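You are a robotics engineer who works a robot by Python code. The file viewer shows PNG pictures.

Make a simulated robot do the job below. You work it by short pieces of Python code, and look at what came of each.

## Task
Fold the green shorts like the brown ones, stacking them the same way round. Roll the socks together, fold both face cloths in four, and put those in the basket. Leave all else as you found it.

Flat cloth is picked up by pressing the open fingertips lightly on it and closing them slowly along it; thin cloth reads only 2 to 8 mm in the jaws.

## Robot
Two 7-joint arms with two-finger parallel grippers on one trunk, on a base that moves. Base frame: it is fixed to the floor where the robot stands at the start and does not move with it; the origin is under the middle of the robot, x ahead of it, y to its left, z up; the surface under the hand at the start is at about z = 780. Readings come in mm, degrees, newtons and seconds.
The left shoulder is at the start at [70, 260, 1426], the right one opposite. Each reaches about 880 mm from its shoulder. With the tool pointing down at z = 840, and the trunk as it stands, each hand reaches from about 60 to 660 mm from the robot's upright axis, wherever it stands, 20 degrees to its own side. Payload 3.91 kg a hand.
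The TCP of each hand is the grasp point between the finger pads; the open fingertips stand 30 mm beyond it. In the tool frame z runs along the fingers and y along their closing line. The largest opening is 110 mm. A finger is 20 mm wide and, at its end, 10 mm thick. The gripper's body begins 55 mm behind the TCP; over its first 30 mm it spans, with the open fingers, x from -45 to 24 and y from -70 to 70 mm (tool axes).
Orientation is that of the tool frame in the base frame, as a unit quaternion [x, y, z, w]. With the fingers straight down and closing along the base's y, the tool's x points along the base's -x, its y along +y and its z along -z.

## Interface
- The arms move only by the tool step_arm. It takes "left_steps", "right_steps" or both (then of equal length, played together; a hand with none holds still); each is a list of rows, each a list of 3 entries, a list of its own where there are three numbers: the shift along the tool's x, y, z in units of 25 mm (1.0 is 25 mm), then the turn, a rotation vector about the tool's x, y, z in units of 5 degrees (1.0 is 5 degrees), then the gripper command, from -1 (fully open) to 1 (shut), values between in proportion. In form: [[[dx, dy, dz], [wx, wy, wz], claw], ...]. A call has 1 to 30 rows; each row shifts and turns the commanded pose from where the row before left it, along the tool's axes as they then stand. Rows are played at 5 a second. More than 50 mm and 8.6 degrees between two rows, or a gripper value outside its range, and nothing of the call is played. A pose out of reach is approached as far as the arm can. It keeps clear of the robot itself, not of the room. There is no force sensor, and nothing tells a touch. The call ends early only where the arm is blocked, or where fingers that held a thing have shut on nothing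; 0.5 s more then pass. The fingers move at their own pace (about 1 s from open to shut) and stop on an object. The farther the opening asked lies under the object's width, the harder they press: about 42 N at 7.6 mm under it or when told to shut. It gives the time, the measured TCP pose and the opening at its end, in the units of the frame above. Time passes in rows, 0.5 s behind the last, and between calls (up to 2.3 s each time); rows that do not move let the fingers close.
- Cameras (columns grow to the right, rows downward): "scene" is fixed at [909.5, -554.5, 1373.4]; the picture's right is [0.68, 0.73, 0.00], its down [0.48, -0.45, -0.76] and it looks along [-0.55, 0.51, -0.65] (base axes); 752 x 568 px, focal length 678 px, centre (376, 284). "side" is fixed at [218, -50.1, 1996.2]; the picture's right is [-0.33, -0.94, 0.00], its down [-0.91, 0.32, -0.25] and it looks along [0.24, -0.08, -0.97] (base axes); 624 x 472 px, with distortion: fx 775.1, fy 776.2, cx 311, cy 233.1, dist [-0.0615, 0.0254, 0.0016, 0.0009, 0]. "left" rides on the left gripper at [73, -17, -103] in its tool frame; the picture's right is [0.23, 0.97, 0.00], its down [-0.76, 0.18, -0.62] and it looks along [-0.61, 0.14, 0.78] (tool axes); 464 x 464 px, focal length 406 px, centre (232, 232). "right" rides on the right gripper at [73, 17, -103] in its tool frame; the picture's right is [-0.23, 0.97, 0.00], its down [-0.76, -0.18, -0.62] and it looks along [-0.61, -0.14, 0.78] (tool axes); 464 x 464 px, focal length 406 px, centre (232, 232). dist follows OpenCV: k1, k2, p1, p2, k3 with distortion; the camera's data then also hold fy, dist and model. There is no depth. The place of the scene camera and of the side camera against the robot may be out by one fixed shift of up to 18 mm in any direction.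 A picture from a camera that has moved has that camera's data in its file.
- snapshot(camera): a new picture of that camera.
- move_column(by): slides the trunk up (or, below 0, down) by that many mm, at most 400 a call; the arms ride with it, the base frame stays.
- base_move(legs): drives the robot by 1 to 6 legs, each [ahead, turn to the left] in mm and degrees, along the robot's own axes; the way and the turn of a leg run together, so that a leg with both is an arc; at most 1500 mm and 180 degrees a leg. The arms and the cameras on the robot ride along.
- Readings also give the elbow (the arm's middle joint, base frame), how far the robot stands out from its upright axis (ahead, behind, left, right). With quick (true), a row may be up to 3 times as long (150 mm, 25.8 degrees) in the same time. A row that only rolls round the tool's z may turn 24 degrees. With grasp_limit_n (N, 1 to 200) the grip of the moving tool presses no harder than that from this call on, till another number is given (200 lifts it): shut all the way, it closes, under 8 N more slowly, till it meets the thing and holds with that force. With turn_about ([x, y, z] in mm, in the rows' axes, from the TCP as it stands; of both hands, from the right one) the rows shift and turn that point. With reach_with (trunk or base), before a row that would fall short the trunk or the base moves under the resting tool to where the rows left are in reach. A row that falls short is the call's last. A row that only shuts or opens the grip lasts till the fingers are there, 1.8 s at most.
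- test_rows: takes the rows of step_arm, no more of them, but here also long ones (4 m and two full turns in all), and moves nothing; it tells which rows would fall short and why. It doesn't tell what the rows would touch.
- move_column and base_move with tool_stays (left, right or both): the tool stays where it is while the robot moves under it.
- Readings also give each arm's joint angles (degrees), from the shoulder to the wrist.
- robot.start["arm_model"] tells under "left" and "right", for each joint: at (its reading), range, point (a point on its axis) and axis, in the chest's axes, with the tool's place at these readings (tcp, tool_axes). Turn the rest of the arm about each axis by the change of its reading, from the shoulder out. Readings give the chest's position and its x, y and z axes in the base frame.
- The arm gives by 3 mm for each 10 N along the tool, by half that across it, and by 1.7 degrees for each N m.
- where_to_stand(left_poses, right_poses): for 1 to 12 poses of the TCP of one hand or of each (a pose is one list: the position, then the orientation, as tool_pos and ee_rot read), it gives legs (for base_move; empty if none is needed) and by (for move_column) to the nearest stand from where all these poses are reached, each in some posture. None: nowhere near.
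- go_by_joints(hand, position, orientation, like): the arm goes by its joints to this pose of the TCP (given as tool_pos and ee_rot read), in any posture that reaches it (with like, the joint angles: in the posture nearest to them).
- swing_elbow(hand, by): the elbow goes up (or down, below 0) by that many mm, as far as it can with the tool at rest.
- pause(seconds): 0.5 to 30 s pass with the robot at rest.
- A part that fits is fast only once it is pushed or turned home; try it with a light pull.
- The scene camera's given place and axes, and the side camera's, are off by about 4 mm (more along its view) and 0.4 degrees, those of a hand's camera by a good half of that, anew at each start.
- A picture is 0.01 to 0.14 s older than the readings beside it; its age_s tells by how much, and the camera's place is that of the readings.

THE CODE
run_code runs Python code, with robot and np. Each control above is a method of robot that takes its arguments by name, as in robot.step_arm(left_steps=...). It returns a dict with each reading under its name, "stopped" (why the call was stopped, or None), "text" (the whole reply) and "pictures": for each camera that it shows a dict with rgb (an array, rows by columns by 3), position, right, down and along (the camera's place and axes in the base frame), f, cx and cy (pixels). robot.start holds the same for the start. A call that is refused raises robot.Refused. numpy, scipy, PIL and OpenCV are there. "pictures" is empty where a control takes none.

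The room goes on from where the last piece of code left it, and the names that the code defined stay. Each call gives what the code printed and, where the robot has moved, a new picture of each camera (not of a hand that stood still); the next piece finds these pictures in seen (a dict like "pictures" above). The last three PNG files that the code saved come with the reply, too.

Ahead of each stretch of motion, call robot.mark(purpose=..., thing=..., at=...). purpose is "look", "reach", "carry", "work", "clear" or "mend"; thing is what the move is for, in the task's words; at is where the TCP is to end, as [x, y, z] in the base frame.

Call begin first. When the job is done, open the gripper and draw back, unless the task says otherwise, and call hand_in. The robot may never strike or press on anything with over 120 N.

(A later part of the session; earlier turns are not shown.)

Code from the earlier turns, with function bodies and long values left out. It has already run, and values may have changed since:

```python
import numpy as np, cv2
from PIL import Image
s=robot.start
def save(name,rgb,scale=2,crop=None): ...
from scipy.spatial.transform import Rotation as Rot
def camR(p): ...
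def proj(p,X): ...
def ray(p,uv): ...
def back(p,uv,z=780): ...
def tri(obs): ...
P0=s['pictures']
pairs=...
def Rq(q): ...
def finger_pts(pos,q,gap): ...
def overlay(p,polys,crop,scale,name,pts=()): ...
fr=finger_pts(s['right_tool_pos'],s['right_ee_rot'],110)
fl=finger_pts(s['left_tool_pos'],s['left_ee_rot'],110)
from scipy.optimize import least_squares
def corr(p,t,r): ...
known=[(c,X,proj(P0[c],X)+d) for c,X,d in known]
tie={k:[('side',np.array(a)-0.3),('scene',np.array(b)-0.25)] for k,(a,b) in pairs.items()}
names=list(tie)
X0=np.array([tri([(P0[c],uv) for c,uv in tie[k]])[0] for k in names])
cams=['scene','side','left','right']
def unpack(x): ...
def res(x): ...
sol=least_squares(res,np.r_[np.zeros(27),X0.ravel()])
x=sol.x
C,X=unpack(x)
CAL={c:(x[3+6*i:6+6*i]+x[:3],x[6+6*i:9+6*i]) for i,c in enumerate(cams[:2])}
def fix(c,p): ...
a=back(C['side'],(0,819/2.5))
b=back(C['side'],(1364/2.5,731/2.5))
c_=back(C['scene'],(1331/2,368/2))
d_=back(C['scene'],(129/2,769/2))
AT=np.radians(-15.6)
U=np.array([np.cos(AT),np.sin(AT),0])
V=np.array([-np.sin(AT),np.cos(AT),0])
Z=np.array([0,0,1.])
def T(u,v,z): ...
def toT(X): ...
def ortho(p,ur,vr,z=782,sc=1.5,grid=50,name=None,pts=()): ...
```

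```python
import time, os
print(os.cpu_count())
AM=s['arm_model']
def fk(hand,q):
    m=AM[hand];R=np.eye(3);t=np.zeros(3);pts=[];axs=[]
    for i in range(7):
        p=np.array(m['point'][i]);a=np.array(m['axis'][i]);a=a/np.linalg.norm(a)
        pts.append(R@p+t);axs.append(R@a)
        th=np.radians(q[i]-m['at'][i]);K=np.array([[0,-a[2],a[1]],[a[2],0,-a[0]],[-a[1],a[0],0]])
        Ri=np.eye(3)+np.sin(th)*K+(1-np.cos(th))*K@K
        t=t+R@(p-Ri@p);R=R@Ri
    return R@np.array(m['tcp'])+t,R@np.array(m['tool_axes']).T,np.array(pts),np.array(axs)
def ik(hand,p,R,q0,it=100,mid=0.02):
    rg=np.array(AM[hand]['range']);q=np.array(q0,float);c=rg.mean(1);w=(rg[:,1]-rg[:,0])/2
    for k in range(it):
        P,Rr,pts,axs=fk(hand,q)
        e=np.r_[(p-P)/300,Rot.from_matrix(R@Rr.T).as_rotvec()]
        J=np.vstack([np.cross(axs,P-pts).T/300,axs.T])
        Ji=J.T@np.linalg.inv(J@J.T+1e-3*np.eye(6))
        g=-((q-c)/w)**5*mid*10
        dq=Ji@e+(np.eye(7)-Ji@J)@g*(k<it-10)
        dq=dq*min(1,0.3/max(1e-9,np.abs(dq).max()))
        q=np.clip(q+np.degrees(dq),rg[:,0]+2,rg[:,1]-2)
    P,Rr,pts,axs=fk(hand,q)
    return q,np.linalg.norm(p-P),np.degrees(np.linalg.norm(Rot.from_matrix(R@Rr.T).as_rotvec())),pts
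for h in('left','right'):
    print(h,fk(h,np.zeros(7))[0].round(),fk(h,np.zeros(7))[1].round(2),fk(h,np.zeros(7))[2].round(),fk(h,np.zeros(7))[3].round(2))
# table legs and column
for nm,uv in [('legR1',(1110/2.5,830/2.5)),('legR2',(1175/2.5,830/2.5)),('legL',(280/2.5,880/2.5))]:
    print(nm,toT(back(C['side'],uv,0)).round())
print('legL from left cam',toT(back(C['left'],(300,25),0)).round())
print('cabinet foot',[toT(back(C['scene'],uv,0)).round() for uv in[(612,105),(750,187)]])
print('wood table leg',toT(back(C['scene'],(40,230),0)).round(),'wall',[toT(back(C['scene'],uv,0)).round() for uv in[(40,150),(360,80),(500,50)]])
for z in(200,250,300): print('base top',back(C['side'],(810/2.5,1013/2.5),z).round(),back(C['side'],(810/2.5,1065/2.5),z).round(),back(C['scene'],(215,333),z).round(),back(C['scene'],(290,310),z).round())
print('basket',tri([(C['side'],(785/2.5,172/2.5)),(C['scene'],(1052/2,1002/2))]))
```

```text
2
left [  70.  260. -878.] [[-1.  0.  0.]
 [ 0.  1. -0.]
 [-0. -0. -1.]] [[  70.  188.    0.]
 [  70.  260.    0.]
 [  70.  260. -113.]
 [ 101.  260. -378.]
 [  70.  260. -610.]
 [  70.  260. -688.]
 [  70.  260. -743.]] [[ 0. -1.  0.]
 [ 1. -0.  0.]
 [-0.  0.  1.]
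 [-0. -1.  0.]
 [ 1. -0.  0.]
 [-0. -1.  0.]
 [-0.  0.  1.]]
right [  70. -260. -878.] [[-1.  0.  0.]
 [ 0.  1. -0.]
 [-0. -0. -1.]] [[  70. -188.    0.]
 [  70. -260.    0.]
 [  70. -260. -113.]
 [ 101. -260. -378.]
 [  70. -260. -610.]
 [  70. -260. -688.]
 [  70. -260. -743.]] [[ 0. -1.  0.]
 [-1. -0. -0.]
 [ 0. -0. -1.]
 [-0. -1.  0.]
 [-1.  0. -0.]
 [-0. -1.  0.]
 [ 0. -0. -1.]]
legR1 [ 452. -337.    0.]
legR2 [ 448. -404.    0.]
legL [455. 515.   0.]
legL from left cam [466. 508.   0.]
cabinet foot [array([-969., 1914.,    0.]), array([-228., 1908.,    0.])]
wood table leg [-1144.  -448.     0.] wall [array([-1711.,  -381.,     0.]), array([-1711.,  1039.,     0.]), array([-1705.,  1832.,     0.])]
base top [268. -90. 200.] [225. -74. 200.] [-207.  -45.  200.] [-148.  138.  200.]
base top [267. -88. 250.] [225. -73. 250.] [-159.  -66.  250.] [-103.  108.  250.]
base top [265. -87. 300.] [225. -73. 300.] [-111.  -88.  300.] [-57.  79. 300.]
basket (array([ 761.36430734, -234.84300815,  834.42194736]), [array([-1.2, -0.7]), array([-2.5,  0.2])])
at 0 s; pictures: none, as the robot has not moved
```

```python
def Rz(a): return Rot.from_rotvec([0,0,np.radians(a)]).as_matrix()
def Rax(ax,a): return Rot.from_rotvec(np.asarray(ax,float)/np.linalg.norm(ax)*np.radians(a)).as_matrix()
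R0=Rq([0,1,0,0])
def RT(yaw=0,tilt=0,toward=0):
    """tool down, yaw (deg, from table axes); wrist leaned by tilt toward table direction 'toward' (0=+u, 90=+v)"""
    d=np.cos(np.radians(toward))*U+np.sin(np.radians(toward))*V
    return Rax(np.cross(Z,d),tilt)@Rz(np.degrees(AT)+yaw)@R0
def tochest(stand,p,R):
    u0,v0,hd,zc=stand;B=Rz(np.degrees(AT)+hd)
    return B.T@(p-T(u0,v0,zc)),B.T@R
def segd(a,b,c,d):
    t=np.linspace(0,1,8)[:,None];A=a+(b-a)*t;B=c+(d-c)*t
    return np.linalg.norm(A[:,None]-B[None],axis=2).min()
def links(hand,q):
    P,R,pts,_=fk(hand,q)
    return [(pts[1],pts[3]),(pts[3],pts[4]),(pts[4],pts[5]),(pts[5],P-70*R[:,2])]
def armdist(ql,qr): return min(segd(*a,*b) for a in links('left',ql) for b in links('right',qr))
QN={'left':[30,30,-40,90,0,-80,0],'right':[30,30,-40,90,0,-80,0]}
print([ (h,fk(h,QN[h])[0].round(),fk(h,QN[h])[2][3].round()) for h in QN])
def evalpath(stand,PL,PR,ql=None,qr=None,verbose=False):
    ql=s['left_joint angles'] if ql is None else ql;qr=s['right_joint angles'] if qr is None else qr
    worst=0;md=1e9;mg=1e9
    for a,b in zip(PL,PR):
        ql,e1,r1,p1=ik('left',*tochest(stand,*a),ql,40);qr,e2,r2,p2=ik('right',*tochest(stand,*b),qr,40)
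        worst=max(worst,e1,e2,r1*3,r2*3);d=armdist(ql,qr);md=min(md,d)
        for h,q in(('left',ql),('right',qr)):
            rg=np.array(AM[h]['range']);mg=min(mg,(q-rg[:,0]).min(),(rg[:,1]-q).min())
        if verbose: print(ql.round(),qr.round(),round(e1),round(e2),round(d),p1[3].round(),p2[3].round())
    return round(worst,1),round(md),round(mg)
def arc(u,r,n=5,tilt=30):
    out=[]
    for t in np.linspace(0,1,n):
        R=RT(0,tilt*t,-90);tip=T(u,290+r*np.cos(np.pi*t),785+0.8*r*np.sin(np.pi*t))
        out.append((tip-30*R[:,2],R))
    return out
W=arc(745,128);H=arc(470,208)
for u0 in(120,180,240):
  for v0 in(150,230,300):
    for hd in(-15,0,15,30):
      for zc in(1250,):
        st=(u0,v0,hd,zc);print(st,'Lwaist',evalpath(st,W,H),'Rwaist',evalpath(st,H,W))
```

```text
[('left', array([ 636.,  351., -408.]), array([ 259.,  432., -280.])), ('right', array([ 636., -350., -408.]), array([ 259., -432., -280.]))]
(120, 150, -15, 1250) Lwaist (np.float64(477.9), 138, 2) Rwaist (np.float64(384.2), 96, 2)
(120, 150, 0, 1250) Lwaist (np.float64(365.9), 78, 2) Rwaist (np.float64(259.1), 125, 2)
(120, 150, 15, 1250) Lwaist (np.float64(290.1), 24, 2) Rwaist (np.float64(205.3), 185, 2)
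(120, 150, 30, 1250) Lwaist (np.float64(462.2), 26, 2) Rwaist (np.float64(1170.9), 225, 2)
(120, 230, -15, 1250) Lwaist (np.float64(350.6), 120, 2) Rwaist (np.float64(299.9), 59, 2)
(120, 230, 0, 1250) Lwaist (np.float64(233.1), 64, 2) Rwaist (np.float64(261.7), 137, 2)
(120, 230, 15, 1250) Lwaist (np.float64(316.0), 21, 2) Rwaist (np.float64(232.4), 206, 2)
(120, 230, 30, 1250) Lwaist (np.float64(1375.8), 15, 2) Rwaist (np.float64(314.4), 219, 2)
(120, 300, -15, 1250) Lwaist (np.float64(235.0), 84, 2) Rwaist (np.float64(279.5), 60, 2)
(120, 300, 0, 1250) Lwaist (np.float64(271.3), 32, 2) Rwaist (np.float64(247.2), 147, 2)
(120, 300, 15, 1250) Lwaist (np.float64(390.9), 15, 2) Rwaist (np.float64(344.4), 216, 2)
(120, 300, 30, 1250) Lwaist (np.float64(609.6), 92, 2) Rwaist (np.float64(410.9), 229, 2)
(180, 150, -15, 1250) Lwaist (np.float64(939.1), 203, 2) Rwaist (np.float64(1402.8), 119, 2)
(180, 150, 0, 1250) Lwaist (np.float64(370.1), 91, 2) Rwaist (np.float64(280.3), 113, 2)
(180, 150, 15, 1250) Lwaist (np.float64(339.7), 17, 2) Rwaist (np.float64(255.6), 185, 2)
(180, 150, 30, 1250) Lwaist (np.float64(375.5), 3, 2) Rwaist (np.float64(194.5), 228, 2)
(180, 230, -15, 1250) Lwaist (np.float64(340.2), 119, 2) Rwaist (np.float64(310.7), 93, 2)
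(180, 230, 0, 1250) Lwaist (np.float64(233.1), 53, 2) Rwaist (np.float64(286.8), 161, 2)
(180, 230, 15, 1250) Lwaist (np.float64(347.3), 17, 2) Rwaist (np.float64(252.1), 221, 2)
(180, 230, 30, 1250) Lwaist (np.float64(469.7), 29, 2) Rwaist (np.float64(257.4), 219, 2)
(180, 300, -15, 1250) Lwaist (np.float64(206.5), 93, 2) Rwaist (np.float64(303.6), 108, 2)
(180, 300, 0, 1250) Lwaist (np.float64(276.6), 31, 2) Rwaist (np.float64(273.7), 200, 2)
(180, 300, 15, 1250) Lwaist (np.float64(379.9), 35, 2) Rwaist (np.float64(302.7), 221, 2)
(180, 300, 30, 1250) Lwaist (np.float64(574.0), 63, 2) Rwaist (np.float64(358.4), 220, 2)
(240, 150, -15, 1250) Lwaist (np.float64(382.3), 117, 2) Rwaist (np.float64(417.3), 16, 2)
(240, 150, 0, 1250) Lwaist (np.float64(322.7), 91, 2) Rwaist (np.float64(326.5), 142, 2)
(240, 150, 15, 1250) Lwaist (np.float64(203.7), 22, 2) Rwaist (np.float64(272.5), 186, 2)
(240, 150, 30, 1250) Lwaist (np.float64(293.8), 41, 2) Rwaist (np.float64(248.6), 200, 2)
(240, 230, -15, 1250) Lwaist (np.float64(239.8), 109, 2) Rwaist (np.float64(384.7), 99, 2)
(240, 230, 0, 1250) Lwaist (np.float64(163.1), 62, 2) Rwaist (np.float64(1269.5), 235, 2)
(240, 230, 15, 1250) Lwaist (np.float64(280.8), 29, 2) Rwaist (np.float64(238.3), 188, 2)
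(240, 230, 30, 1250) Lwaist (np.float64(399.7), 32, 2) Rwaist (np.float64(206.2), 216, 2)
(240, 300, -15, 1250) Lwaist (np.float64(162.7), 92, 2) Rwaist (np.float64(281.3), 135, 2)
(240, 300, 0, 1250) Lwaist (np.float64(257.3), 73, 2) Rwaist (np.float64(241.2), 190, 2)
(240, 300, 15, 1250) Lwaist (np.float64(431.0), 28, 2) Rwaist (np.float64(267.9), 209, 2)
(240, 300, 30, 1250) Lwaist (np.float64(513.0), 27, 2) Rwaist (np.float64(310.6), 201, 2)
at 0 s; pictures: none, as the robot has not moved
```

```python
def ik(hand,p,R,q0,it=40,reg=0.004,lim=0.01):
    rg=np.radians(np.array(AM[hand]['range']));lo=rg[:,0]+0.03;hi=rg[:,1]-0.03;c=rg.mean(1);w=(rg[:,1]-rg[:,0])/2
    q0=np.clip(np.radians(np.array(q0,float)),lo+1e-4,hi-1e-4);cache={}
    def f(q):
        P,Rr,pts,axs=fk(hand,np.degrees(q));cache['v']=(P,pts,axs)
        return np.r_[(P-p)/300,Rot.from_matrix(Rr@R.T).as_rotvec(),reg*(q-q0),lim*((q-c)/w)**5]
    def J(q):
        P,pts,axs=cache['v']
        return np.vstack([np.cross(axs,P-pts).T/300,axs.T,reg*np.eye(7),np.diag(lim*5*((q-c)/w)**4/w)])
    r=least_squares(f,q0,J,bounds=(lo,hi),max_nfev=it,xtol=1e-4,ftol=1e-5)
    q=np.degrees(r.x);P,Rr,pts,axs=fk(hand,q)
    return q,np.linalg.norm(p-P),np.degrees(np.linalg.norm(Rot.from_matrix(R@Rr.T).as_rotvec())),pts
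t0=time.time()
for u0 in(150,230):
  for v0 in(150,230,300):
    for hd in(-15,0,15,30):
      for zc in(1280,):
        st=(u0,v0,hd,zc);print(st,'Lwaist',evalpath(st,W,H,QN['left'],QN['right']),'Rwaist',evalpath(st,H,W,QN['left'],QN['right']))
print(time.time()-t0)
```

```text
(150, 150, -15, 1280) Lwaist (np.float64(152.1), 99, 2) Rwaist (np.float64(174.0), 212, 2)
(150, 150, 0, 1280) Lwaist (np.float64(113.2), 65, 2) Rwaist (np.float64(112.6), 214, 2)
(150, 150, 15, 1280) Lwaist (np.float64(83.0), 12, 2) Rwaist (np.float64(106.1), 32, 2)
(150, 150, 30, 1280) Lwaist (np.float64(145.6), 31, 2) Rwaist (np.float64(97.5), 6, 2)
(150, 230, -15, 1280) Lwaist (np.float64(101.4), 82, 2) Rwaist (np.float64(129.6), 201, 2)
(150, 230, 0, 1280) Lwaist (np.float64(64.7), 42, 2) Rwaist (np.float64(113.0), 39, 2)
(150, 230, 15, 1280) Lwaist (np.float64(126.7), 26, 2) Rwaist (np.float64(109.2), 13, 2)
(150, 230, 30, 1280) Lwaist (np.float64(186.1), 65, 2) Rwaist (np.float64(123.5), 5, 2)
(150, 300, -15, 1280) Lwaist (np.float64(58.9), 71, 2) Rwaist (np.float64(115.1), 187, 2)
(150, 300, 0, 1280) Lwaist (np.float64(101.8), 23, 2) Rwaist (np.float64(116.7), 39, 2)
(150, 300, 15, 1280) Lwaist (np.float64(166.6), 58, 2) Rwaist (np.float64(137.8), 7, 2)
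(150, 300, 30, 1280) Lwaist (np.float64(223.7), 79, 2) Rwaist (np.float64(167.6), 32, 2)
(230, 150, -15, 1280) Lwaist (np.float64(134.0), 62, 2) Rwaist (np.float64(145.5), 243, 2)
(230, 150, 0, 1280) Lwaist (np.float64(105.5), 57, 2) Rwaist (np.float64(111.3), 243, 2)
(230, 150, 15, 1280) Lwaist (np.float64(68.8), 20, 2) Rwaist (np.float64(113.9), 43, 2)
(230, 150, 30, 1280) Lwaist (np.float64(107.2), 24, 2) Rwaist (np.float64(106.9), 25, 2)
(230, 230, -15, 1280) Lwaist (np.float64(80.9), 54, 2) Rwaist (np.float64(116.5), 195, 2)
(230, 230, 0, 1280) Lwaist (np.float64(53.6), 44, 2) Rwaist (np.float64(123.2), 253, 2)
(230, 230, 15, 1280) Lwaist (np.float64(96.2), 20, 2) Rwaist (np.float64(104.3), 26, 2)
(230, 230, 30, 1280) Lwaist (np.float64(150.3), 74, 2) Rwaist (np.float64(109.6), 10, 2)
(230, 300, -15, 1280) Lwaist (np.float64(69.1), 68, 2) Rwaist (np.float64(125.9), 218, 2)
(230, 300, 0, 1280) Lwaist (np.float64(78.8), 30, 2) Rwaist (np.float64(99.6), 66, 2)
(230, 300, 15, 1280) Lwaist (np.float64(139.0), 14, 2) Rwaist (np.float64(117.6), 21, 2)
(230, 300, 30, 1280) Lwaist (np.float64(189.6), 117, 2) Rwaist (np.float64(142.8), 31, 2)
3.250251531600952
at 0 s; pictures: none, as the robot has not moved
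```

```python
for st in[(230,230,0,1280),(230,300,-15,1280)]:
    print(st,evalpath(st,W,H,QN['left'],QN['right'],True))
print(evalpath((230,200,15,1280),H,W,QN['left'],QN['right'],True))
# workspace of left hand, vertical tool, at table level
def best(hand,p,R,n=6):
    rg=np.array(AM[hand]['range']);rs=np.random.RandomState(0);b=None
    for q0 in [QN[hand],s[hand+'_joint angles'],[80,35,-100,80,-60,-5,0]]+[rg[:,0]+(rg[:,1]-rg[:,0])*(0.15+0.7*rs.rand(7)) for _ in range(n-3)]:
        r=ik(hand,p,R,q0,reg=0.001,lim=0.003)
        if b is None or r[1]+3*r[2]<b[1]+3*b[2]: b=r
        if b[1]+3*b[2]<1.5:break
    return b
for zc in(1426,1300,1180):
    print(zc)
    for x in range(750,150,-100):
        print(x,[int(min(99,(lambda r:r[1]+3*r[2])(best('left',np.array([x,y,810-zc]),R0,4)))) for y in range(500,-400,-100)])
```

```text
[  19.   -0.  -15.   91.   13. -110.    2.] [  9. -21. -75.  82.   8. -99.  68.] 0 52 44 [ 221.  250. -348.] [ 134.  -95. -336.]
[  23.   -1.  -21.   93.   -0. -113.   20.] [  12.  -21.  -73.  100.   17. -113.   60.] 32 22 59 [ 245.  239. -336.] [ 152.  -95. -332.]
[  33.   -8.  -36.   79.   -0. -113.   34.] [  57.   -3. -124.  142.   82. -113.   68.] 54 33 191 [ 292.  188. -299.] [ 376. -213. -219.]
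[  41.  -21.  -45.   55.    0. -113.   44.] [  26.   24.  -91.  142.   82. -113.   20.] 22 43 205 [ 315.  105. -244.] [ 229. -384. -321.]
[  39.  -21.  -54.   49.    3. -108.   48.] [ -23.  -21.    6.  131.   31. -113.  -43.] 33 7 259 [ 299.   99. -257.] [ -40. -126. -338.]
(230, 230, 0, 1280) (np.float64(53.6), 44, 2)
[  11.    4.   -9.  102.   14. -113.   11.] [   6.  -21.  -80.   84.    8. -102.   58.] 0 36 68 [ 172.  280. -365.] [ 113.  -94. -339.]
[  15.    3.  -15.  103.   -0. -113.   29.] [   5.  -21.  -72.  103.    4. -113.   54.] 44 29 86 [ 196.  272. -358.] [ 109.  -95. -340.]
[  27.   -2.  -29.   87.    0. -113.   42.] [  53.   -1. -122.  142.   82. -113.   50.] 69 38 226 [ 267.  229. -323.] [ 363. -226. -238.]
[  42.  -16.  -37.   54.    0. -113.   51.] [  27.   25.  -90.  142.   82. -113.    5.] 42 38 246 [ 327.  137. -251.] [ 231. -389. -319.]
[  44.  -21.  -42.   37.   -4. -107.   59.] [ -14.  -21.    9.  121.   18. -113.  -44.] 10 26 276 [ 326.  104. -233.] [  12. -127. -351.]
(230, 300, -15, 1280) (np.float64(69.1), 68, 2)
[ -13.    3.   -9.  127.    2. -113.   -7.] [ 41. -21. -23.  44. -35. -90.  80.] 3 0 288 [  15.  275. -375.] [ 322. -112. -242.]
[ -20.  -21.    6.  142.  -46. -113.   11.] [ 45. -21.  -1.  48. -82. -98. 113.] 58 23 306 [ -20.  126. -344.] [ 340. -122. -229.]
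[ -27.  -21.  -15.  142.  -63. -113.   41.] [  21.  -18.   -9.   98.    0. -113.   29.] 97 9 208 [ -61.  116. -325.] [ 228. -141. -324.]
[  15.  -21.  -78.   85.    0. -113.   62.] [  15.  -20.   11.  106.    1. -113.    8.] 117 9 32 [ 165.   98. -330.] [ 192. -137. -338.]
[  13.  -21.  -86.   73.    2. -113.   66.] [  14.  -15.   11.   97.   42. -110.  -33.] 53 0 21 [ 151.   94. -332.] [ 187. -170. -350.]
(np.float64(117.1), 21, 2)
1426
750 [99, 99, 99, 99, 99, 99, 99, 99, 99]
650 [69, 43, 30, 32, 47, 76, 99, 99, 99]
550 [0, 0, 0, 0, 0, 1, 54, 99, 99]
450 [0, 0, 0, 0, 0, 0, 0, 77, 99]
350 [0, 0, 0, 0, 0, 0, 0, 42, 99]
250 [0, 0, 0, 0, 0, 0, 0, 15, 99]
1300
750 [90, 65, 53, 55, 69, 97, 99, 99, 99]
650 [4, 0, 0, 0, 0, 12, 66, 99, 99]
550 [0, 0, 0, 0, 0, 0, 12, 91, 99]
450 [0, 0, 0, 0, 0, 0, 0, 61, 99]
350 [0, 0, 0, 0, 0, 0, 0, 36, 99]
250 [0, 0, 0, 0, 0, 0, 0, 7, 99]
1180
750 [51, 26, 13, 15, 30, 58, 99, 99, 99]
650 [0, 0, 0, 0, 0, 0, 47, 99, 99]
550 [0, 0, 0, 0, 0, 0, 10, 82, 99]
450 [0, 0, 0, 0, 25, 32, 17, 55, 99]
350 [0, 0, 6, 55, 82, 76, 56, 48, 99]
250 [0, 3, 39, 56, 52, 82, 72, 46, 99]
at 0 s; pictures: none, as the robot has not moved
```

```python
QUP=[80,35,-100,80,-60,-5,0]
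def evalpath2(stand,PL,PR):
    out=[]
    sols={}
    for h,PP in(('left',PL),('right',PR)):
        sols[h]=[]
        for q in(QN[h],QUP):
            qs=[];w=0
            for a in PP:
                q,e,r,_=ik(h,*tochest(stand,*a),q,40,reg=0.002,lim=0.004);qs.append(q);w=max(w,e,3*r)
            sols[h].append((w,qs))
    for i,(w1,a) in enumerate(sols['left']):
        for j,(w2,b) in enumerate(sols['right']):
            out.append((int(max(w1,w2)),-int(min(armdist(x,y) for x,y in zip(a,b))),i,j))
    return min(out,key=lambda o:o[0]*5+max(o[1],-220))
t0=time.time();rs=[]
for u0 in(170,240,300):
  for v0 in(170,240,310,380):
    for hd in(-30,-15,0,15,30,45):
      for zc in(1400,):
        st=(u0,v0,hd,zc);rs.append((st,'Lw',evalpath2(st,W,H)));rs.append((st,'Rw',evalpath2(st,H,W)))
rs.sort(key=lambda r:r[2][0]*5+max(r[2][1],-220))
for r in rs[:20]:print(r)
print(time.time()-t0)
```

```text
((300, 310, -15, 1400), 'Lw', (35, -264, 1, 0))
((300, 240, 0, 1400), 'Lw', (41, -233, 1, 0))
((240, 310, -15, 1400), 'Lw', (45, -257, 1, 0))
((240, 310, -30, 1400), 'Lw', (47, -250, 1, 0))
((300, 380, -30, 1400), 'Lw', (21, -79, 0, 0))
((300, 170, 30, 1400), 'Rw', (52, -269, 0, 1))
((240, 170, 30, 1400), 'Rw', (57, -256, 0, 1))
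((300, 310, -30, 1400), 'Lw', (25, -56, 0, 0))
((300, 170, 15, 1400), 'Lw', (55, -205, 1, 0))
((300, 240, -15, 1400), 'Lw', (58, -244, 1, 0))
((240, 240, 0, 1400), 'Lw', (60, -223, 1, 0))
((240, 240, 0, 1400), 'Rw', (61, -207, 0, 1))
((240, 380, -30, 1400), 'Lw', (66, -246, 1, 0))
((300, 240, 15, 1400), 'Rw', (68, -263, 0, 1))
((170, 310, -15, 1400), 'Lw', (69, -226, 1, 0))
((300, 240, -30, 1400), 'Lw', (69, -261, 1, 0))
((300, 310, -15, 1400), 'Rw', (68, -211, 0, 0))
((240, 240, -15, 1400), 'Lw', (71, -245, 1, 0))
((300, 380, -15, 1400), 'Lw', (74, -267, 1, 0))
((240, 170, 45, 1400), 'Rw', (75, -269, 0, 1))
23.369351625442505
at 0 s; pictures: none, as the robot has not moved
```

```python
def arc(u,r,n=5,tilt=30,lean=0,h=0.55,yaw=0):
    out=[]
    for t in np.linspace(0,1,n):
        R=Rax(U,tilt*t)@RT(yaw,lean,180);tip=T(u,290+r*np.cos(np.pi*t),785+h*r*np.sin(np.pi*t))
        out.append((tip-30*R[:,2],R))
    return out
def path_err(h,stand,PP,q):
    qs=[];w=[]
    for a in PP:
        q,e,r,_=ik(h,*tochest(stand,*a),q,40,reg=0.002,lim=0.004);qs.append(q);w.append(int(max(e,3*r)))
    return w,qs
for st in[(300,310,-15,1400),(240,310,-15,1400),(240,310,-25,1400),(240,310,-15,1340)]:
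    print(st)
    for lean in(0,15,25):
        print(' Lwaist lean',lean,[path_err('left',st,arc(745,128,lean=lean),q)[0] for q in(QN['left'],QUP)],'Rhem',[path_err('right',st,arc(470,208,lean=lean),q)[0] for q in(QN['left'],QUP)])
for st in[(300,170,30,1400),(240,170,30,1400),(240,170,30,1340),(240,220,15,1400)]:
    print(st)
    for lean in(0,15,25):
        print(' Rwaist lean',lean,[path_err('right',st,arc(745,128,lean=lean),q)[0] for q in(QN['left'],QUP)],'Lhem',[path_err('left',st,arc(470,208,lean=lean),q)[0] for q in(QN['left'],QUP)])
```

```text
(300, 310, -15, 1400)
 Lwaist lean 0 [[0, 0, 0, 0, 30], [0, 4, 22, 14, 30]] Rhem [[10, 0, 0, 0, 0], [10, 0, 0, 0, 0]]
 Lwaist lean 15 [[0, 0, 0, 0, 15], [0, 0, 0, 0, 15]] Rhem [[4, 0, 0, 0, 0], [4, 0, 0, 0, 0]]
 Lwaist lean 25 [[0, 0, 0, 0, 8], [0, 0, 0, 0, 8]] Rhem [[12, 0, 0, 37, 101], [12, 0, 0, 37, 101]]
(240, 310, -15, 1400)
 Lwaist lean 0 [[0, 0, 0, 0, 45], [0, 0, 0, 0, 45]] Rhem [[25, 0, 0, 0, 0], [25, 0, 0, 0, 0]]
 Lwaist lean 15 [[0, 0, 0, 0, 28], [0, 0, 0, 0, 28]] Rhem [[12, 0, 0, 0, 4], [12, 0, 0, 0, 4]]
 Lwaist lean 25 [[0, 0, 0, 0, 19], [0, 0, 0, 0, 19]] Rhem [[14, 0, 0, 0, 0], [14, 0, 0, 0, 0]]
(240, 310, -25, 1400)
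 Lwaist lean 0 [[0, 0, 0, 0, 14], [0, 0, 14, 0, 47]] Rhem [[40, 0, 0, 0, 0], [40, 0, 0, 0, 0]]
 Lwaist lean 15 [[0, 0, 0, 0, 0], [0, 5, 35, 4, 0]] Rhem [[25, 0, 0, 0, 4], [25, 0, 0, 0, 4]]
 Lwaist lean 25 [[0, 0, 0, 0, 0], [0, 0, 0, 0, 0]] Rhem [[24, 0, 0, 0, 0], [24, 0, 0, 0, 0]]
(240, 310, -15, 1340)
 Lwaist lean 0 [[0, 0, 16, 0, 27], [0, 2, 14, 16, 27]] Rhem [[22, 0, 6, 12, 2], [22, 0, 6, 12, 2]]
 Lwaist lean 15 [[0, 0, 0, 0, 8], [0, 19, 40, 8, 8]] Rhem [[7, 0, 0, 0, 0], [7, 0, 0, 0, 0]]
 Lwaist lean 25 [[0, 0, 0, 0, 0], [0, 0, 0, 0, 0]] Rhem [[10, 0, 0, 0, 0], [10, 0, 0, 0, 0]]
(300, 170, 30, 1400)
 Rwaist lean 0 [[0, 0, 0, 0, 4], [0, 0, 0, 0, 4]] Lhem [[0, 0, 27, 25, 38], [0, 6, 65, 81, 38]]
 Rwaist lean 15 [[0, 0, 0, 0, 0], [0, 0, 0, 0, 0]] Lhem [[0, 0, 5, 12, 31], [0, 0, 5, 12, 31]]
 Rwaist lean 25 [[0, 0, 0, 0, 0], [0, 0, 0, 0, 0]] Lhem [[0, 0, 0, 7, 42], [0, 0, 0, 7, 33]]
(240, 170, 30, 1400)
 Rwaist lean 0 [[0, 0, 0, 0, 0], [0, 0, 0, 3, 0]] Lhem [[0, 0, 23, 10, 57], [0, 0, 43, 10, 57]]
 Rwaist lean 15 [[0, 0, 0, 0, 0], [0, 0, 0, 0, 0]] Lhem [[0, 0, 0, 0, 45], [0, 0, 58, 0, 45]]
 Rwaist lean 25 [[0, 0, 0, 0, 0], [0, 0, 0, 0, 0]] Lhem [[0, 0, 0, 0, 44], [0, 0, 0, 0, 44]]
(240, 170, 30, 1340)
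 Rwaist lean 0 [[0, 0, 0, 0, 0], [0, 0, 0, 0, 0]] Lhem [[0, 17, 53, 51, 52], [0, 8, 58, 90, 52]]
 Rwaist lean 15 [[0, 0, 0, 0, 13], [0, 0, 0, 0, 13]] Lhem [[0, 0, 25, 32, 39], [0, 17, 76, 32, 39]]
 Rwaist lean 25 [[0, 0, 0, 0, 0], [0, 0, 0, 0, 0]] Lhem [[0, 0, 12, 23, 37], [0, 0, 12, 23, 37]]
(240, 220, 15, 1400)
 Rwaist lean 0 [[5, 0, 0, 0, 0], [5, 0, 0, 0, 0]] Lhem [[0, 0, 32, 13, 66], [0, 23, 74, 75, 66]]
 Rwaist lean 15 [[0, 0, 0, 0, 0], [0, 0, 0, 0, 0]] Lhem [[0, 0, 13, 5, 57], [0, 0, 13, 5, 57]]
 Rwaist lean 25 [[0, 0, 0, 0, 0], [0, 0, 0, 0, 0]] Lhem [[0, 0, 4, 43, 55], [0, 0, 8, 1, 55]]
at 0 s; pictures: none, as the robot has not moved
```

```python
def arc2(u,r,leans,tilt,h=0.55):
    out=[];n=len(leans)
    for t,lean in zip(np.linspace(0,1,n),leans):
        R=Rax(U,tilt*t**2)@RT(0,lean,180);tip=T(u,290+r*np.cos(np.pi*t),785+h*r*np.sin(np.pi*t))
        out.append((tip-30*R[:,2],R))
    return out
rs=[]
for u0,v0 in[(200,300),(235,270),(265,235),(300,215),(330,200)]:
  for hd in(-20,-10,0,10):
    for zc in(1420,1370,1320):
        st=(u0,v0,hd,zc)
        a,qa=path_err('left',st,arc2(750,125,[5,10,15,15,15],20),QN['left']);b,qb=path_err('right',st,arc2(465,208,[5,10,10,5,0],25),QN['left'])
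        rs.append((max(a+b),st,'Lw',a,b,int(min(armdist(x,y) for x,y in zip(qa,qb)))))
for u0,v0 in[(200,300),(235,270),(265,235),(300,215),(200,200),(250,170),(200,130),(300,130),(250,90)]:
  for hd in(0,15,30,45):
    for zc in(1425,1380):
        st=(u0,v0,hd,zc)
        a,qa=path_err('right',st,arc2(750,125,[5,10,15,15,15],25),QUP);b,qb=path_err('left',st,arc2(465,208,[0,10,15,10,5],20),QN['left'])
        rs.append((max(a+b),st,'Rw',a,b,int(min(armdist(y,x) for x,y in zip(qa,qb)))))
rs.sort(key=lambda r:r[0])
for r in rs[:25]:print(r)
```

```text
(0, (300, 130, 30, 1425), 'Rw', [0, 0, 0, 0, 0], [0, 0, 0, 0, 0], 203)
(0, (300, 130, 45, 1425), 'Rw', [0, 0, 0, 0, 0], [0, 0, 0, 0, 0], 238)
(0, (300, 130, 45, 1380), 'Rw', [0, 0, 0, 0, 0], [0, 0, 0, 0, 0], 145)
(0, (250, 90, 45, 1425), 'Rw', [0, 0, 0, 0, 0], [0, 0, 0, 0, 0], 226)
(0, (250, 90, 45, 1380), 'Rw', [0, 0, 0, 0, 0], [0, 0, 0, 0, 0], 146)
(4, (300, 130, 30, 1380), 'Rw', [0, 0, 0, 0, 0], [0, 0, 0, 4, 0], 168)
(8, (250, 90, 30, 1380), 'Rw', [8, 0, 0, 0, 0], [0, 0, 0, 0, 0], 148)
(12, (200, 130, 30, 1380), 'Rw', [3, 0, 0, 0, 0], [0, 0, 0, 0, 12], 89)
(15, (235, 270, 0, 1320), 'Lw', [0, 0, 0, 0, 14], [14, 0, 15, 0, 0], 27)
(18, (300, 215, 15, 1380), 'Rw', [0, 0, 0, 0, 0], [0, 0, 6, 9, 18], 99)
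(18, (250, 170, 15, 1380), 'Rw', [18, 0, 0, 0, 0], [0, 0, 0, 5, 0], 117)
(19, (250, 170, 30, 1380), 'Rw', [0, 0, 0, 0, 0], [0, 0, 0, 0, 19], 114)
(20, (200, 300, -10, 1320), 'Lw', [0, 0, 0, 0, 2], [20, 0, 11, 0, 0], 46)
(21, (200, 300, -10, 1370), 'Lw', [0, 0, 0, 0, 16], [21, 0, 0, 0, 0], 40)
(22, (265, 235, 10, 1320), 'Lw', [0, 0, 0, 0, 22], [15, 3, 21, 18, 0], 16)
(23, (200, 130, 30, 1425), 'Rw', [23, 0, 0, 0, 0], [0, 0, 0, 0, 19], 143)
(25, (235, 270, 0, 1370), 'Lw', [0, 0, 0, 0, 25], [14, 0, 0, 0, 0], 24)
(25, (300, 215, 15, 1425), 'Rw', [0, 0, 0, 0, 0], [0, 0, 0, 0, 25], 177)
(26, (250, 170, 30, 1425), 'Rw', [0, 0, 0, 0, 0], [0, 0, 0, 0, 26], 214)
(28, (200, 200, 15, 1380), 'Rw', [16, 0, 0, 0, 0], [0, 0, 0, 0, 28], 115)
(28, (250, 90, 30, 1425), 'Rw', [28, 0, 0, 0, 0], [0, 0, 0, 0, 0], 181)
(30, (300, 215, 10, 1370), 'Lw', [0, 0, 0, 0, 7], [30, 0, 0, 0, 0], 14)
(30, (300, 215, 10, 1320), 'Lw', [0, 0, 0, 0, 0], [30, 1, 24, 17, 0], 19)
(31, (265, 235, 10, 1370), 'Lw', [0, 0, 0, 0, 31], [16, 0, 0, 0, 0], 18)
(32, (300, 130, 15, 1380), 'Rw', [32, 0, 0, 0, 0], [0, 0, 0, 12, 0], 173)
at 0 s; pictures: none, as the robot has not moved
```

```python
from scipy.interpolate import CubicSpline, PchipInterpolator
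from scipy.spatial.transform import Slerp, RotationSpline
LAST=dict(s)
CMD={h:[np.array(s[h+'_tool_pos'],float),Rq(s[h+'_ee_rot']),110.] for h in('left','right')}
def upd(r,resync=()):
    global LAST
    LAST=dict(LAST);LAST.update({k:v for k,v in r.items()})
    for h in resync: CMD[h][0]=np.array(r[h+'_tool_pos'],float);CMD[h][1]=Rq(r[h+'_ee_rot'])
def rep(r=None):
    r=LAST if r is None else r
    for h in('left','right'):
        p=np.array(r[h+'_tool_pos']);R=Rq(r[h+'_ee_rot'])
        print(h,'tip(u,v,z)',toT(p+30*R[:,2]).round(1),'err',toT(p-CMD[h][0]).round(1),'angerr %.1f'%np.degrees(np.linalg.norm(Rot.from_matrix(R@CMD[h][1].T).as_rotvec())),'gap',r[h+'_finger_gap'],'q',np.round(r[h+'_joint angles']),'elbow',toT(r[h+'_elbow']).round())
    x,y,hd=r['robot x, y, heading'];print('t',r['t'],'stand',toT([x,y,0])[:2].round(),round(hd-np.degrees(AT),1),'chest z',r['chest position'][2],'stopped',r.get('stopped'))
def stand_now():
    x,y,hd=LAST['robot x, y, heading'];c=toT(LAST['chest position']);return (c[0],c[1],hd-np.degrees(AT),c[2])
def P(u,v,z,R,gap):
    "pose from fingertip place in table axes"
    return (T(u,v,z)-30*R[:,2],R,gap)
def tip(h): return toT(CMD[h][0]+30*CMD[h][1][:,2])
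def spline(start,wps):
    pts=[start]+list(wps);n=len(pts);t=np.arange(n)
    tips=np.array([p[0]+30*p[1][:,2] for p in pts])
    fp=PchipInterpolator(t,tips,axis=0);fr_=Slerp(t,Rot.from_matrix([p[1] for p in pts]));g=[p[2] for p in pts]
    def f(x):
        R=fr_(x).as_matrix();return fp(x)-30*R[:,:,2],R,np.interp(x,t,g)
    return f
def plan(left=None,right=None,step=40,ang=7.5,gstep=30,ease=True,start=None):
    "dense poses through way points (equal count for both hands); step/gstep may be lists, one for each leg"
    start=start or CMD
    W={h:w for h,w in(('left',left),('right',right)) if w};n=len(next(iter(W.values())))
    F={h:spline(start[h],w) for h,w in W.items()}
    x=np.linspace(0,n,200*n+1);c=np.zeros(len(x)-1);leg=np.minimum(x[:-1].astype(int),n-1)
    st=np.broadcast_to(np.array(step,float),(n,))[leg];gs=np.broadcast_to(np.array(gstep,float),(n,))[leg];an=np.broadcast_to(np.array(ang,float),(n,))[leg]
    for h in W:
        p,R,g=F[h](x);r=Rot.from_matrix(R)
        c=np.maximum.reduce([c,np.linalg.norm(np.diff(p,axis=0),axis=1)/st,np.degrees((r[:-1].inv()*r[1:]).magnitude())/an,np.abs(np.diff(g))/gs])
    cum=np.r_[0,np.cumsum(c+1e-9)];tot=cum[-1]
    if ease and tot>1.5:
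        N=int(np.ceil(tot+1));w=np.ones(N);w[0]=w[-1]=.5;ss=np.cumsum(w)/w.sum()*tot
    else:
        N=max(1,int(np.ceil(tot)));ss=np.arange(1,N+1)/N*tot
    xs=np.clip(np.interp(ss,cum,x),0,n)
    return {h:list(zip(*F[h](xs))) for h in W}
def join(*pl): return {h:sum([p[h] for p in pl],[]) for h in pl[0]}
def endof(pl):
    d={h:list(CMD[h]) for h in CMD};d.update({h:list(v[-1]) for h,v in pl.items()});return d
def claw(g): return float(np.clip(1-g/55.,-1,1))
def torows(start,poses):
    p,R=start[0],start[1];rows=[]
    for p2,R2,g in poses:
        rows.append([(R.T@(p2-p)/25).tolist(),(np.degrees(Rot.from_matrix(R.T@R2).as_rotvec())/5).tolist(),claw(g)]);p,R=p2,R2
    return rows
def test(pl,sub=None):
    n=len(next(iter(pl.values())));k=sub or int(np.ceil(n/30));idx=sorted(set(list(range(k-1,n,k))+[n-1]))
    r=robot.test_rows(**{h+'_steps':torows(CMD[h],[v[i] for i in idx]) for h,v in pl.items()});print(n,'rows;',r['text']);return r
def run(pl,quiet=False,**kw):
    n=len(next(iter(pl.values())));r=None
    k=int(np.ceil(n/30));cuts=np.round(np.linspace(0,n,k+1)).astype(int)
    for a,b in zip(cuts[:-1],cuts[1:]):
        r=robot.step_arm(**{h+'_steps':torows(CMD[h],v[a:b]) for h,v in pl.items()},**kw)
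        for h,v in pl.items(): CMD[h]=list(v[b-1])
        upd(r)
        if r['stopped']:
            print('STOPPED',r['text']);upd(r,list(pl));break
    if not quiet: rep(r)
    return r
def simplan(pl,stand=None,q=None,verbose=False):
    stand=stand or stand_now();q=dict(q or {h:LAST[h+'_joint angles'] for h in CMD});n=len(next(iter(pl.values())));out=[]
    for i in range(n):
        e={}
        for h in pl:
            q[h],a,b,_=ik(h,*tochest(stand,*pl[h][i][:2]),q[h],30,reg=0.003,lim=0.004);e[h]=int(max(a,3*b))
        out.append((max(e.values()),int(armdist(q['left'],q['right']))))
        if verbose: print(i,e,out[-1][1],np.round(q['left']),np.round(q['right']))
    return max(o[0] for o in out),min(o[1] for o in out),q
def snap(c): return fix(c,robot.snapshot(camera=c)['pictures'][c])
def mark(purpose,thing,at): robot.mark(purpose=purpose,thing=thing,at=[float(a) for a in at])
for st in[(290,138,35.3,1425),(290,120,40,1425),(280,110,40,1425)]:
    B=Rz(np.degrees(AT)+st[2]);S={h:[T(st[0],st[1],0)+B@CMD[h][0],B@CMD[h][1],110] for h in CMD}
    a=[(*x,50) for x in arc2(750,125,[0,10,15,15,15],25)];b=[(*x,50) for x in arc2(465,208,[0,10,15,10,5],20)]
    pl=plan(left=b,right=a,start=S,step=60,ang=15)
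    print(st,simplan(pl,st,verbose=st[2]==35.3))
```

```text
0 {'left': 0, 'right': 0} 469 [  12.   -2.  -12.   92.    3. -105.    7.] [  79.   31. -107.   79.  -66.   -5.  140.]
1 {'left': 0, 'right': 0} 432 [   8.   -1.  -12.   93.    3. -102.    3.] [  74.   25. -105.   74.  -65.   -8.  145.]
2 {'left': 0, 'right': 0} 396 [  5.  -1. -12.  94.   3. -99.  -1.] [  69.   18. -101.   67.  -66.  -12.  148.]
3 {'left': 0, 'right': 0} 362 [  1.  -0. -11.  94.   2. -95.  -5.] [ 63.  11. -96.  56. -66. -16. 148.]
4 {'left': 0, 'right': 0} 331 [ -2.   0. -11.  95.  -0. -92.  -9.] [ 57.   2. -88.  41. -65. -22. 145.]
5 {'left': 0, 'right': 0} 303 [ -6.   1. -11.  95.  -4. -89. -14.] [ 51.  -9. -66.  19. -55. -36. 128.]
6 {'left': 0, 'right': 0} 292 [-12.   2. -14. 104.  -5. -88. -16.] [ 44.  -3. -58.  39. -56. -52. 136.]
7 {'left': 0, 'right': 0} 284 [-15.   4. -19. 115.  -3. -91. -12.] [ 35.   1. -45.  59. -61. -71. 135.]
8 {'left': 0, 'right': 0} 275 [-12.  13. -37. 121.  -6. -92.   9.] [ 26.   4. -36.  73. -61. -81. 130.]
9 {'left': 0, 'right': 0} 268 [ -3.  18. -56. 123. -13. -95.  36.] [ 18.   6. -30.  84. -58. -85. 122.]
10 {'left': 0, 'right': 0} 263 [  6.  16. -73. 120. -19. -99.  56.] [ 13.  10. -28.  93. -54. -85. 118.]
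11 {'left': 0, 'right': 0} 260 [   9.    8.  -83.  114.  -18. -104.   65.] [  8.  15. -26.  99. -51. -80. 115.]
12 {'left': 0, 'right': 0} 258 [  11.    0.  -90.  104.  -16. -106.   69.] [  4.  21. -27. 103. -45. -74. 113.]
13 {'left': 0, 'right': 0} 255 [  10.   -9.  -96.   90.  -14. -105.   72.] [ -1.  28. -30. 104. -32. -64. 107.]
14 {'left': 0, 'right': 0} 231 [   9.  -17. -101.   70.  -10.  -99.   73.] [ -6.  31. -31. 101. -20. -51. 100.]
15 {'left': 0, 'right': 0} 223 [   7.  -21. -105.   59.   -1.  -94.   67.] [ -7.  31. -31.  98. -17. -44.  97.]
(290, 138, 35.3, 1425) (0, 223, {'left': array([   7.15185721,  -21.28112661, -104.79297136,   58.84615452,
         -0.60310437,  -94.3556706 ,   66.72173008]), 'right': array([ -7.26602179,  31.29615553, -31.39932419,  97.74070413,
       -16.65257827, -44.20155937,  97.00925993])})
(290, 120, 40, 1425) (0, 235, {'left': array([   8.10154967,  -19.84229086, -105.19915439,   61.55496965,
         -6.55313595,  -94.43276974,   68.58735265]), 'right': array([ -8.58326453,  33.81830095, -33.55043969,  99.11611992,
       -11.90756649, -44.43616132, 100.5407047 ])})
(280, 110, 40, 1425) (0, 232, {'left': array([   9.04794267,  -19.31412423, -103.87841072,   62.06413316,
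         -5.86931428,  -94.18972626,   66.6684495 ]), 'right': array([ -7.13532175,  32.41345073, -31.99557404,  97.5706437 ,
       -14.18537079, -44.70534385, 100.37058177])})
at 0 s; pictures: none, as the robot has not moved
```

```python
mark('reach','green shorts',T(557,575,931))
r=robot.base_move(legs=[[75,0],[245,22.4]]);upd(r,['left','right']);rep(r)
```

```text
left tip(u,v,z) [570.2 573.5 901.7] err [0. 0. 0.] angerr 0.0 gap 109.9 q [  14.   -2.  -11.   92.    1. -106.   10.] elbow [ 298.  435. 1067.]
right tip(u,v,z) [917.1 229.6 975.4] err [0. 0. 0.] angerr 0.0 gap 109.9 q [  80.   34. -104.   80.  -69.   -5.  136.] elbow [ 878.   17. 1359.]
t 3.0 stand [291. 130.] 37.8 chest z 1425.6 stopped None
at 3 s; pictures: scene, right, left, side
```

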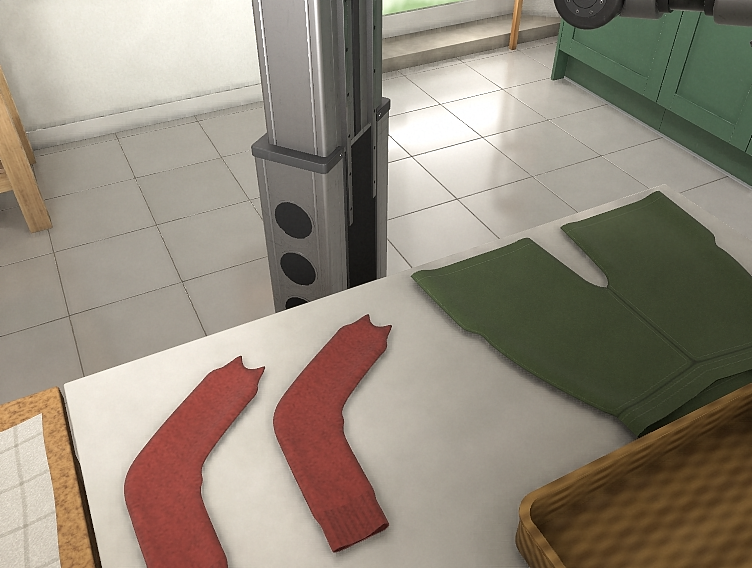

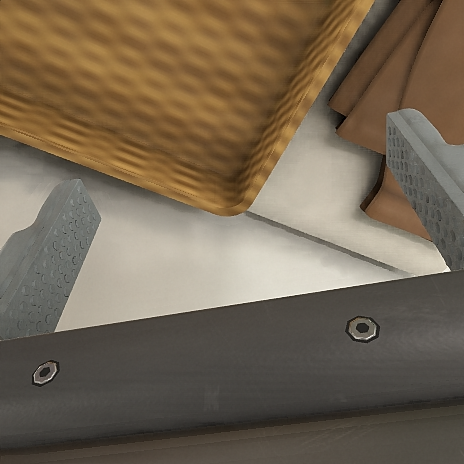

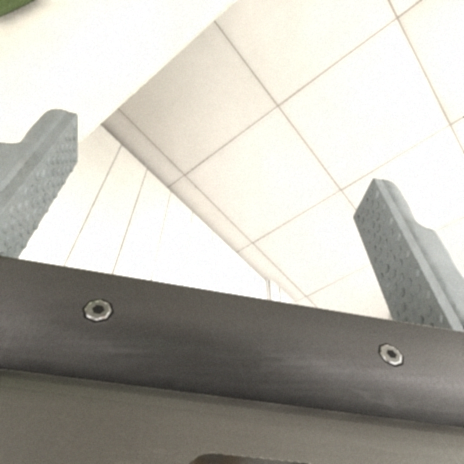

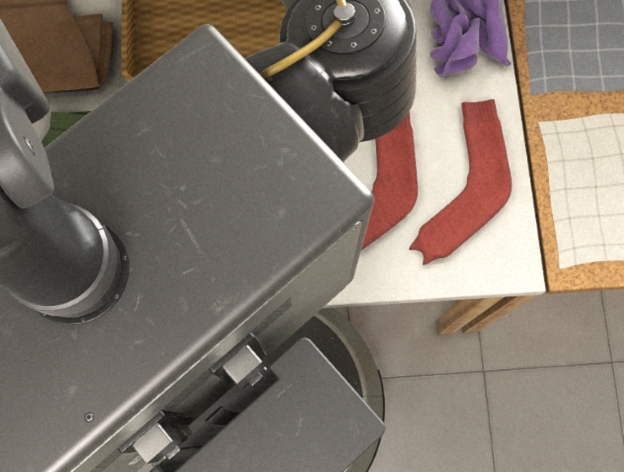

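```python
P1={c:fix(c,seen[c]) for c in seen}
print('wall foot',[toT(back(P1['left'],uv,0)).round() for uv in[(120,112),(250,245),(330,310)]])
print('table far edge',[toT(back(P1['right'],uv,778)).round() for uv in[(250,211),(400,272)]])
print('basket far corner',toT(back(P1['right'],(235,214),834)).round(),toT(back(P1['right'],(0,135),834)).round(),toT(back(P1['right'],(374,0),834)).round())
ortho(P1['right'],(780,1100),(150,600),z=795,sc=2.5,name='a.png')
save('b.png',P1['right']['rgb'],4,(264,0,464,280))
ortho(P1['side'],(380,1000),(-560,600),name='c.png');
```

```text
wall foot [array([1018.,  656.,    0.]), array([1030., 1237.,    0.]), array([ 990., 1691.,    0.])]
table far edge [array([1057.,  314.,  778.]), array([1063.,  506.,  778.])]
basket far corner [1030.  284.  834.] [1037.   99.  834.] [853. 293. 834.]
at 3 s; pictures: a.png, b.png, c.png
```

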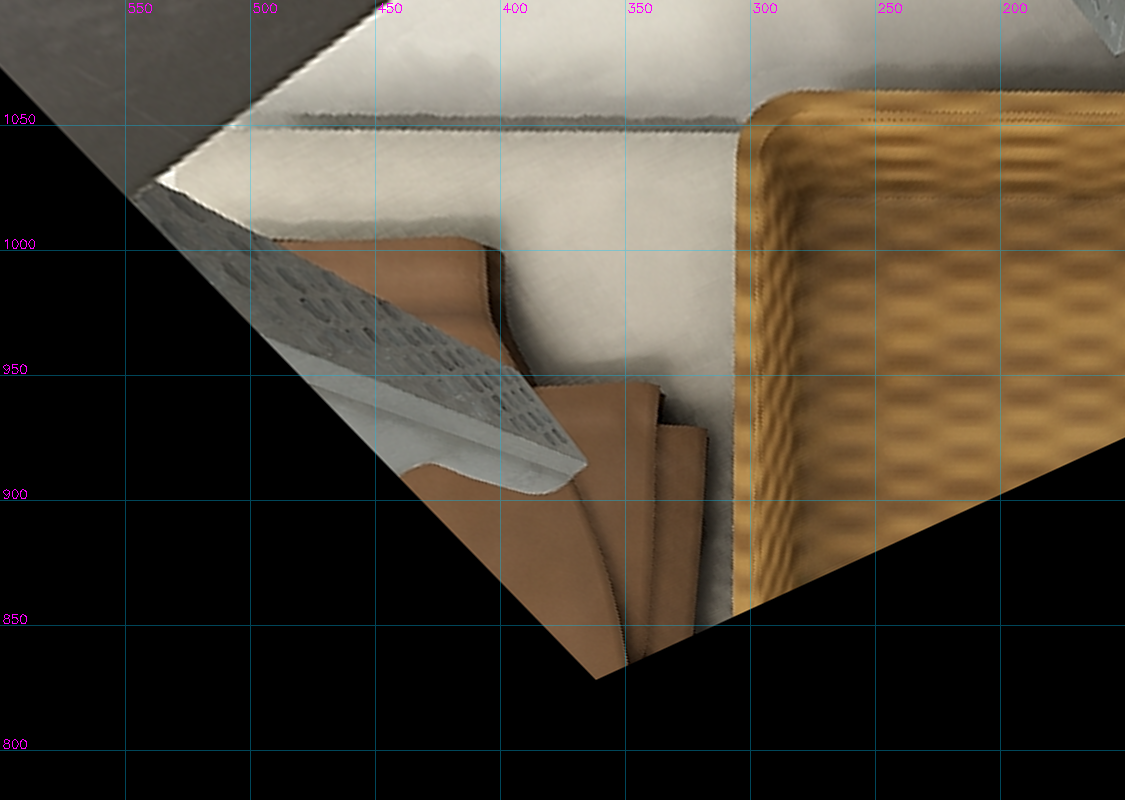

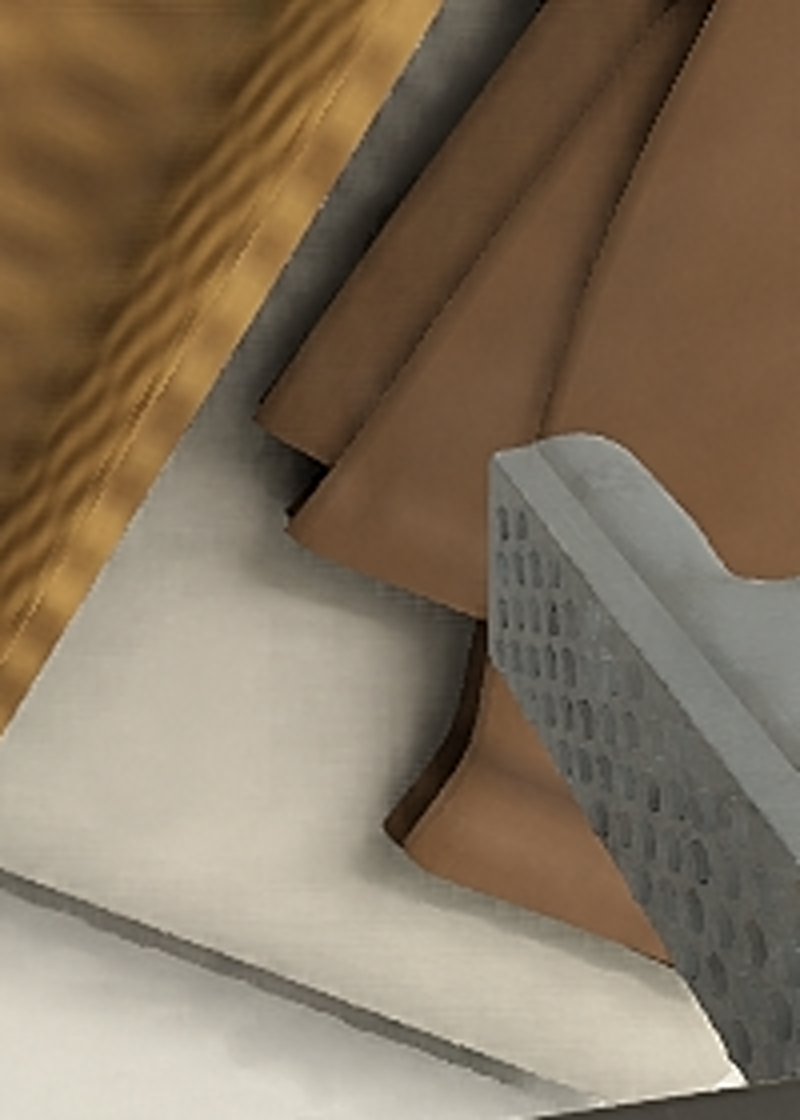

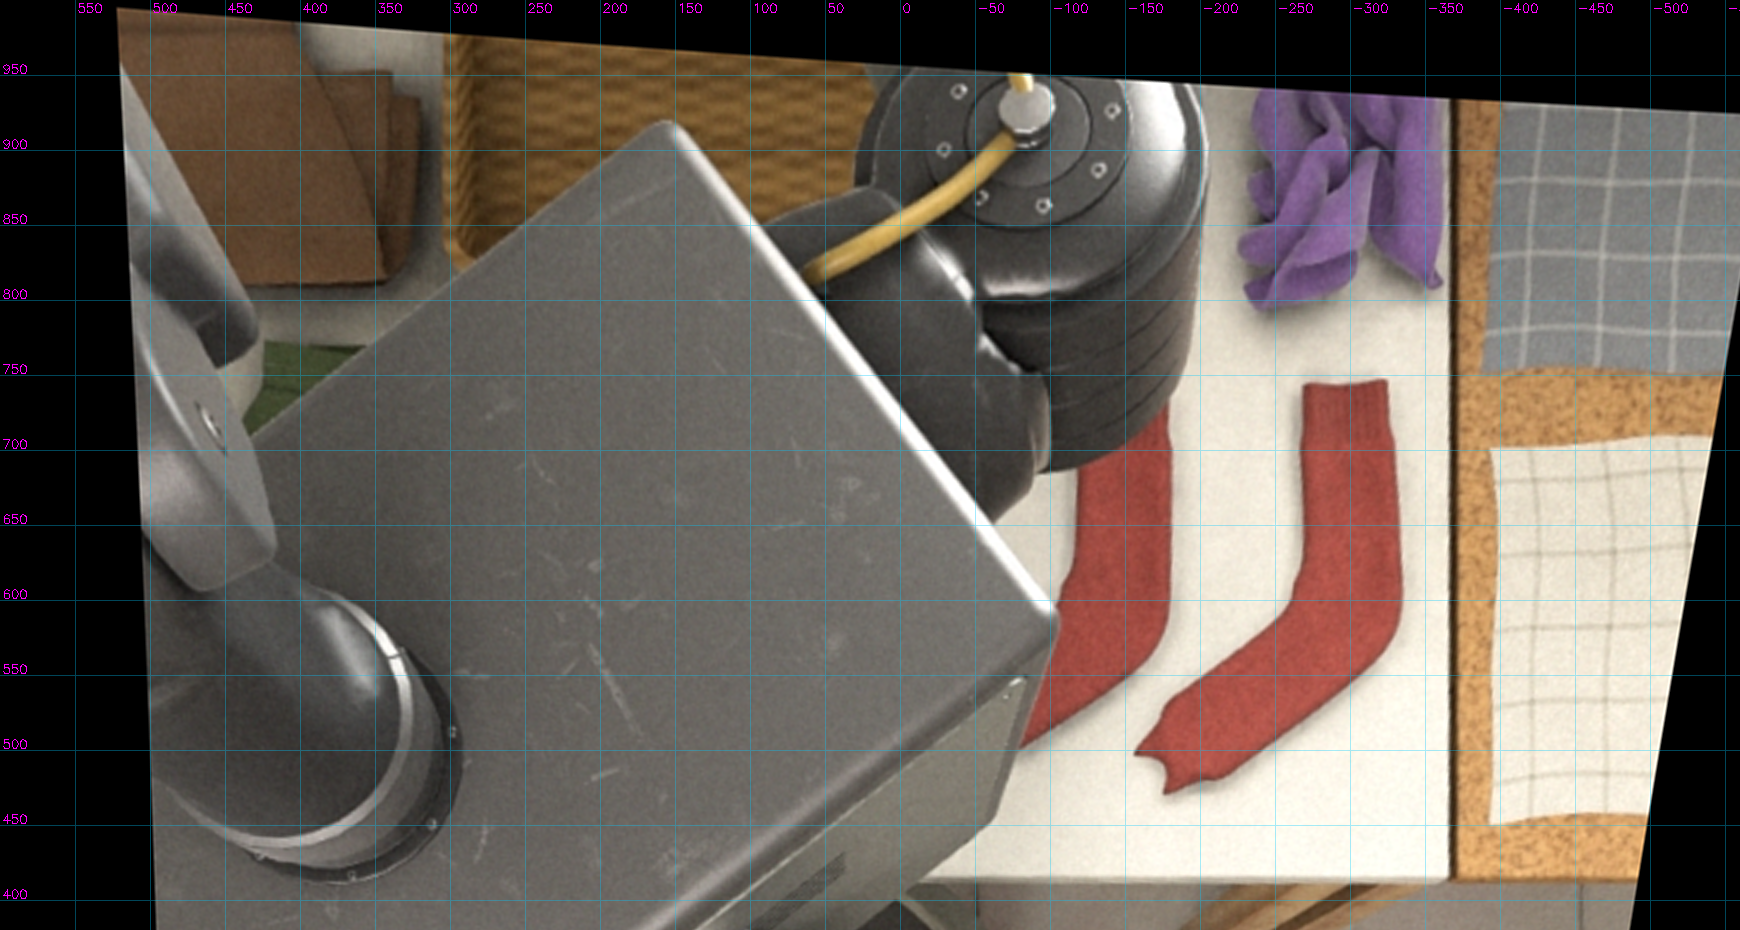

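```python
RD=RT(0)
pl=plan(left=[P(462,494,850,RD,46)],right=[P(748,408,950,RD,70)])
test(pl);print(simplan(pl))
mark('reach','green shorts',pl['left'][-1][0])
r=run(pl)
P2={c:fix(c,seen[c]) for c in seen}
```

```text
8 rows; left hand would fall short: row 4, 5, 6, 7, 8 (row 4: the arm would meet the robot's body; short by 21.0 mm and 5.0 degrees; another posture of the arm reaches the last pose; with reach_with the robot looks for a place from which the rows are in reach)
right hand would fall short: row 6, 7, 8 (row 6: joint 5, 7 at its end (1 is at the shoulder); short by 19.0 mm and 3.0 degrees; another posture of the arm reaches the last pose; with reach_with the robot looks for a place from which the rows are in reach)
(29, 312, {'left': array([  -5.97321797,    2.77088301,  -17.09570707,  106.60789285,
          5.02288816, -100.13431302,  -25.44981311]), 'right': array([ 62.80657831,   1.76484776, -75.00069932,  51.955336  ,
       -82.28112661, -27.84047327, 170.28112661])})
left tip(u,v,z) [532.1 545.7 883. ] err [70.1 51.7 33. ] angerr 24.5 gap 78.0 q [   7.   -9.    4.   97.  -34. -106.   18.] elbow [ 283.  382. 1058.]
right tip(u,v,z) [832.5 319.3 962.3] err [ 84.6 -88.6  12.3] angerr 19.0 gap 90.0 q [ 75.  21. -98.  79. -74. -11. 166.] elbow [ 850.   96. 1328.]
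t 5.9 stand [290. 130.] 37.8 chest z 1425.3 stopped None
at 6 s; pictures: scene, right, left, side
```

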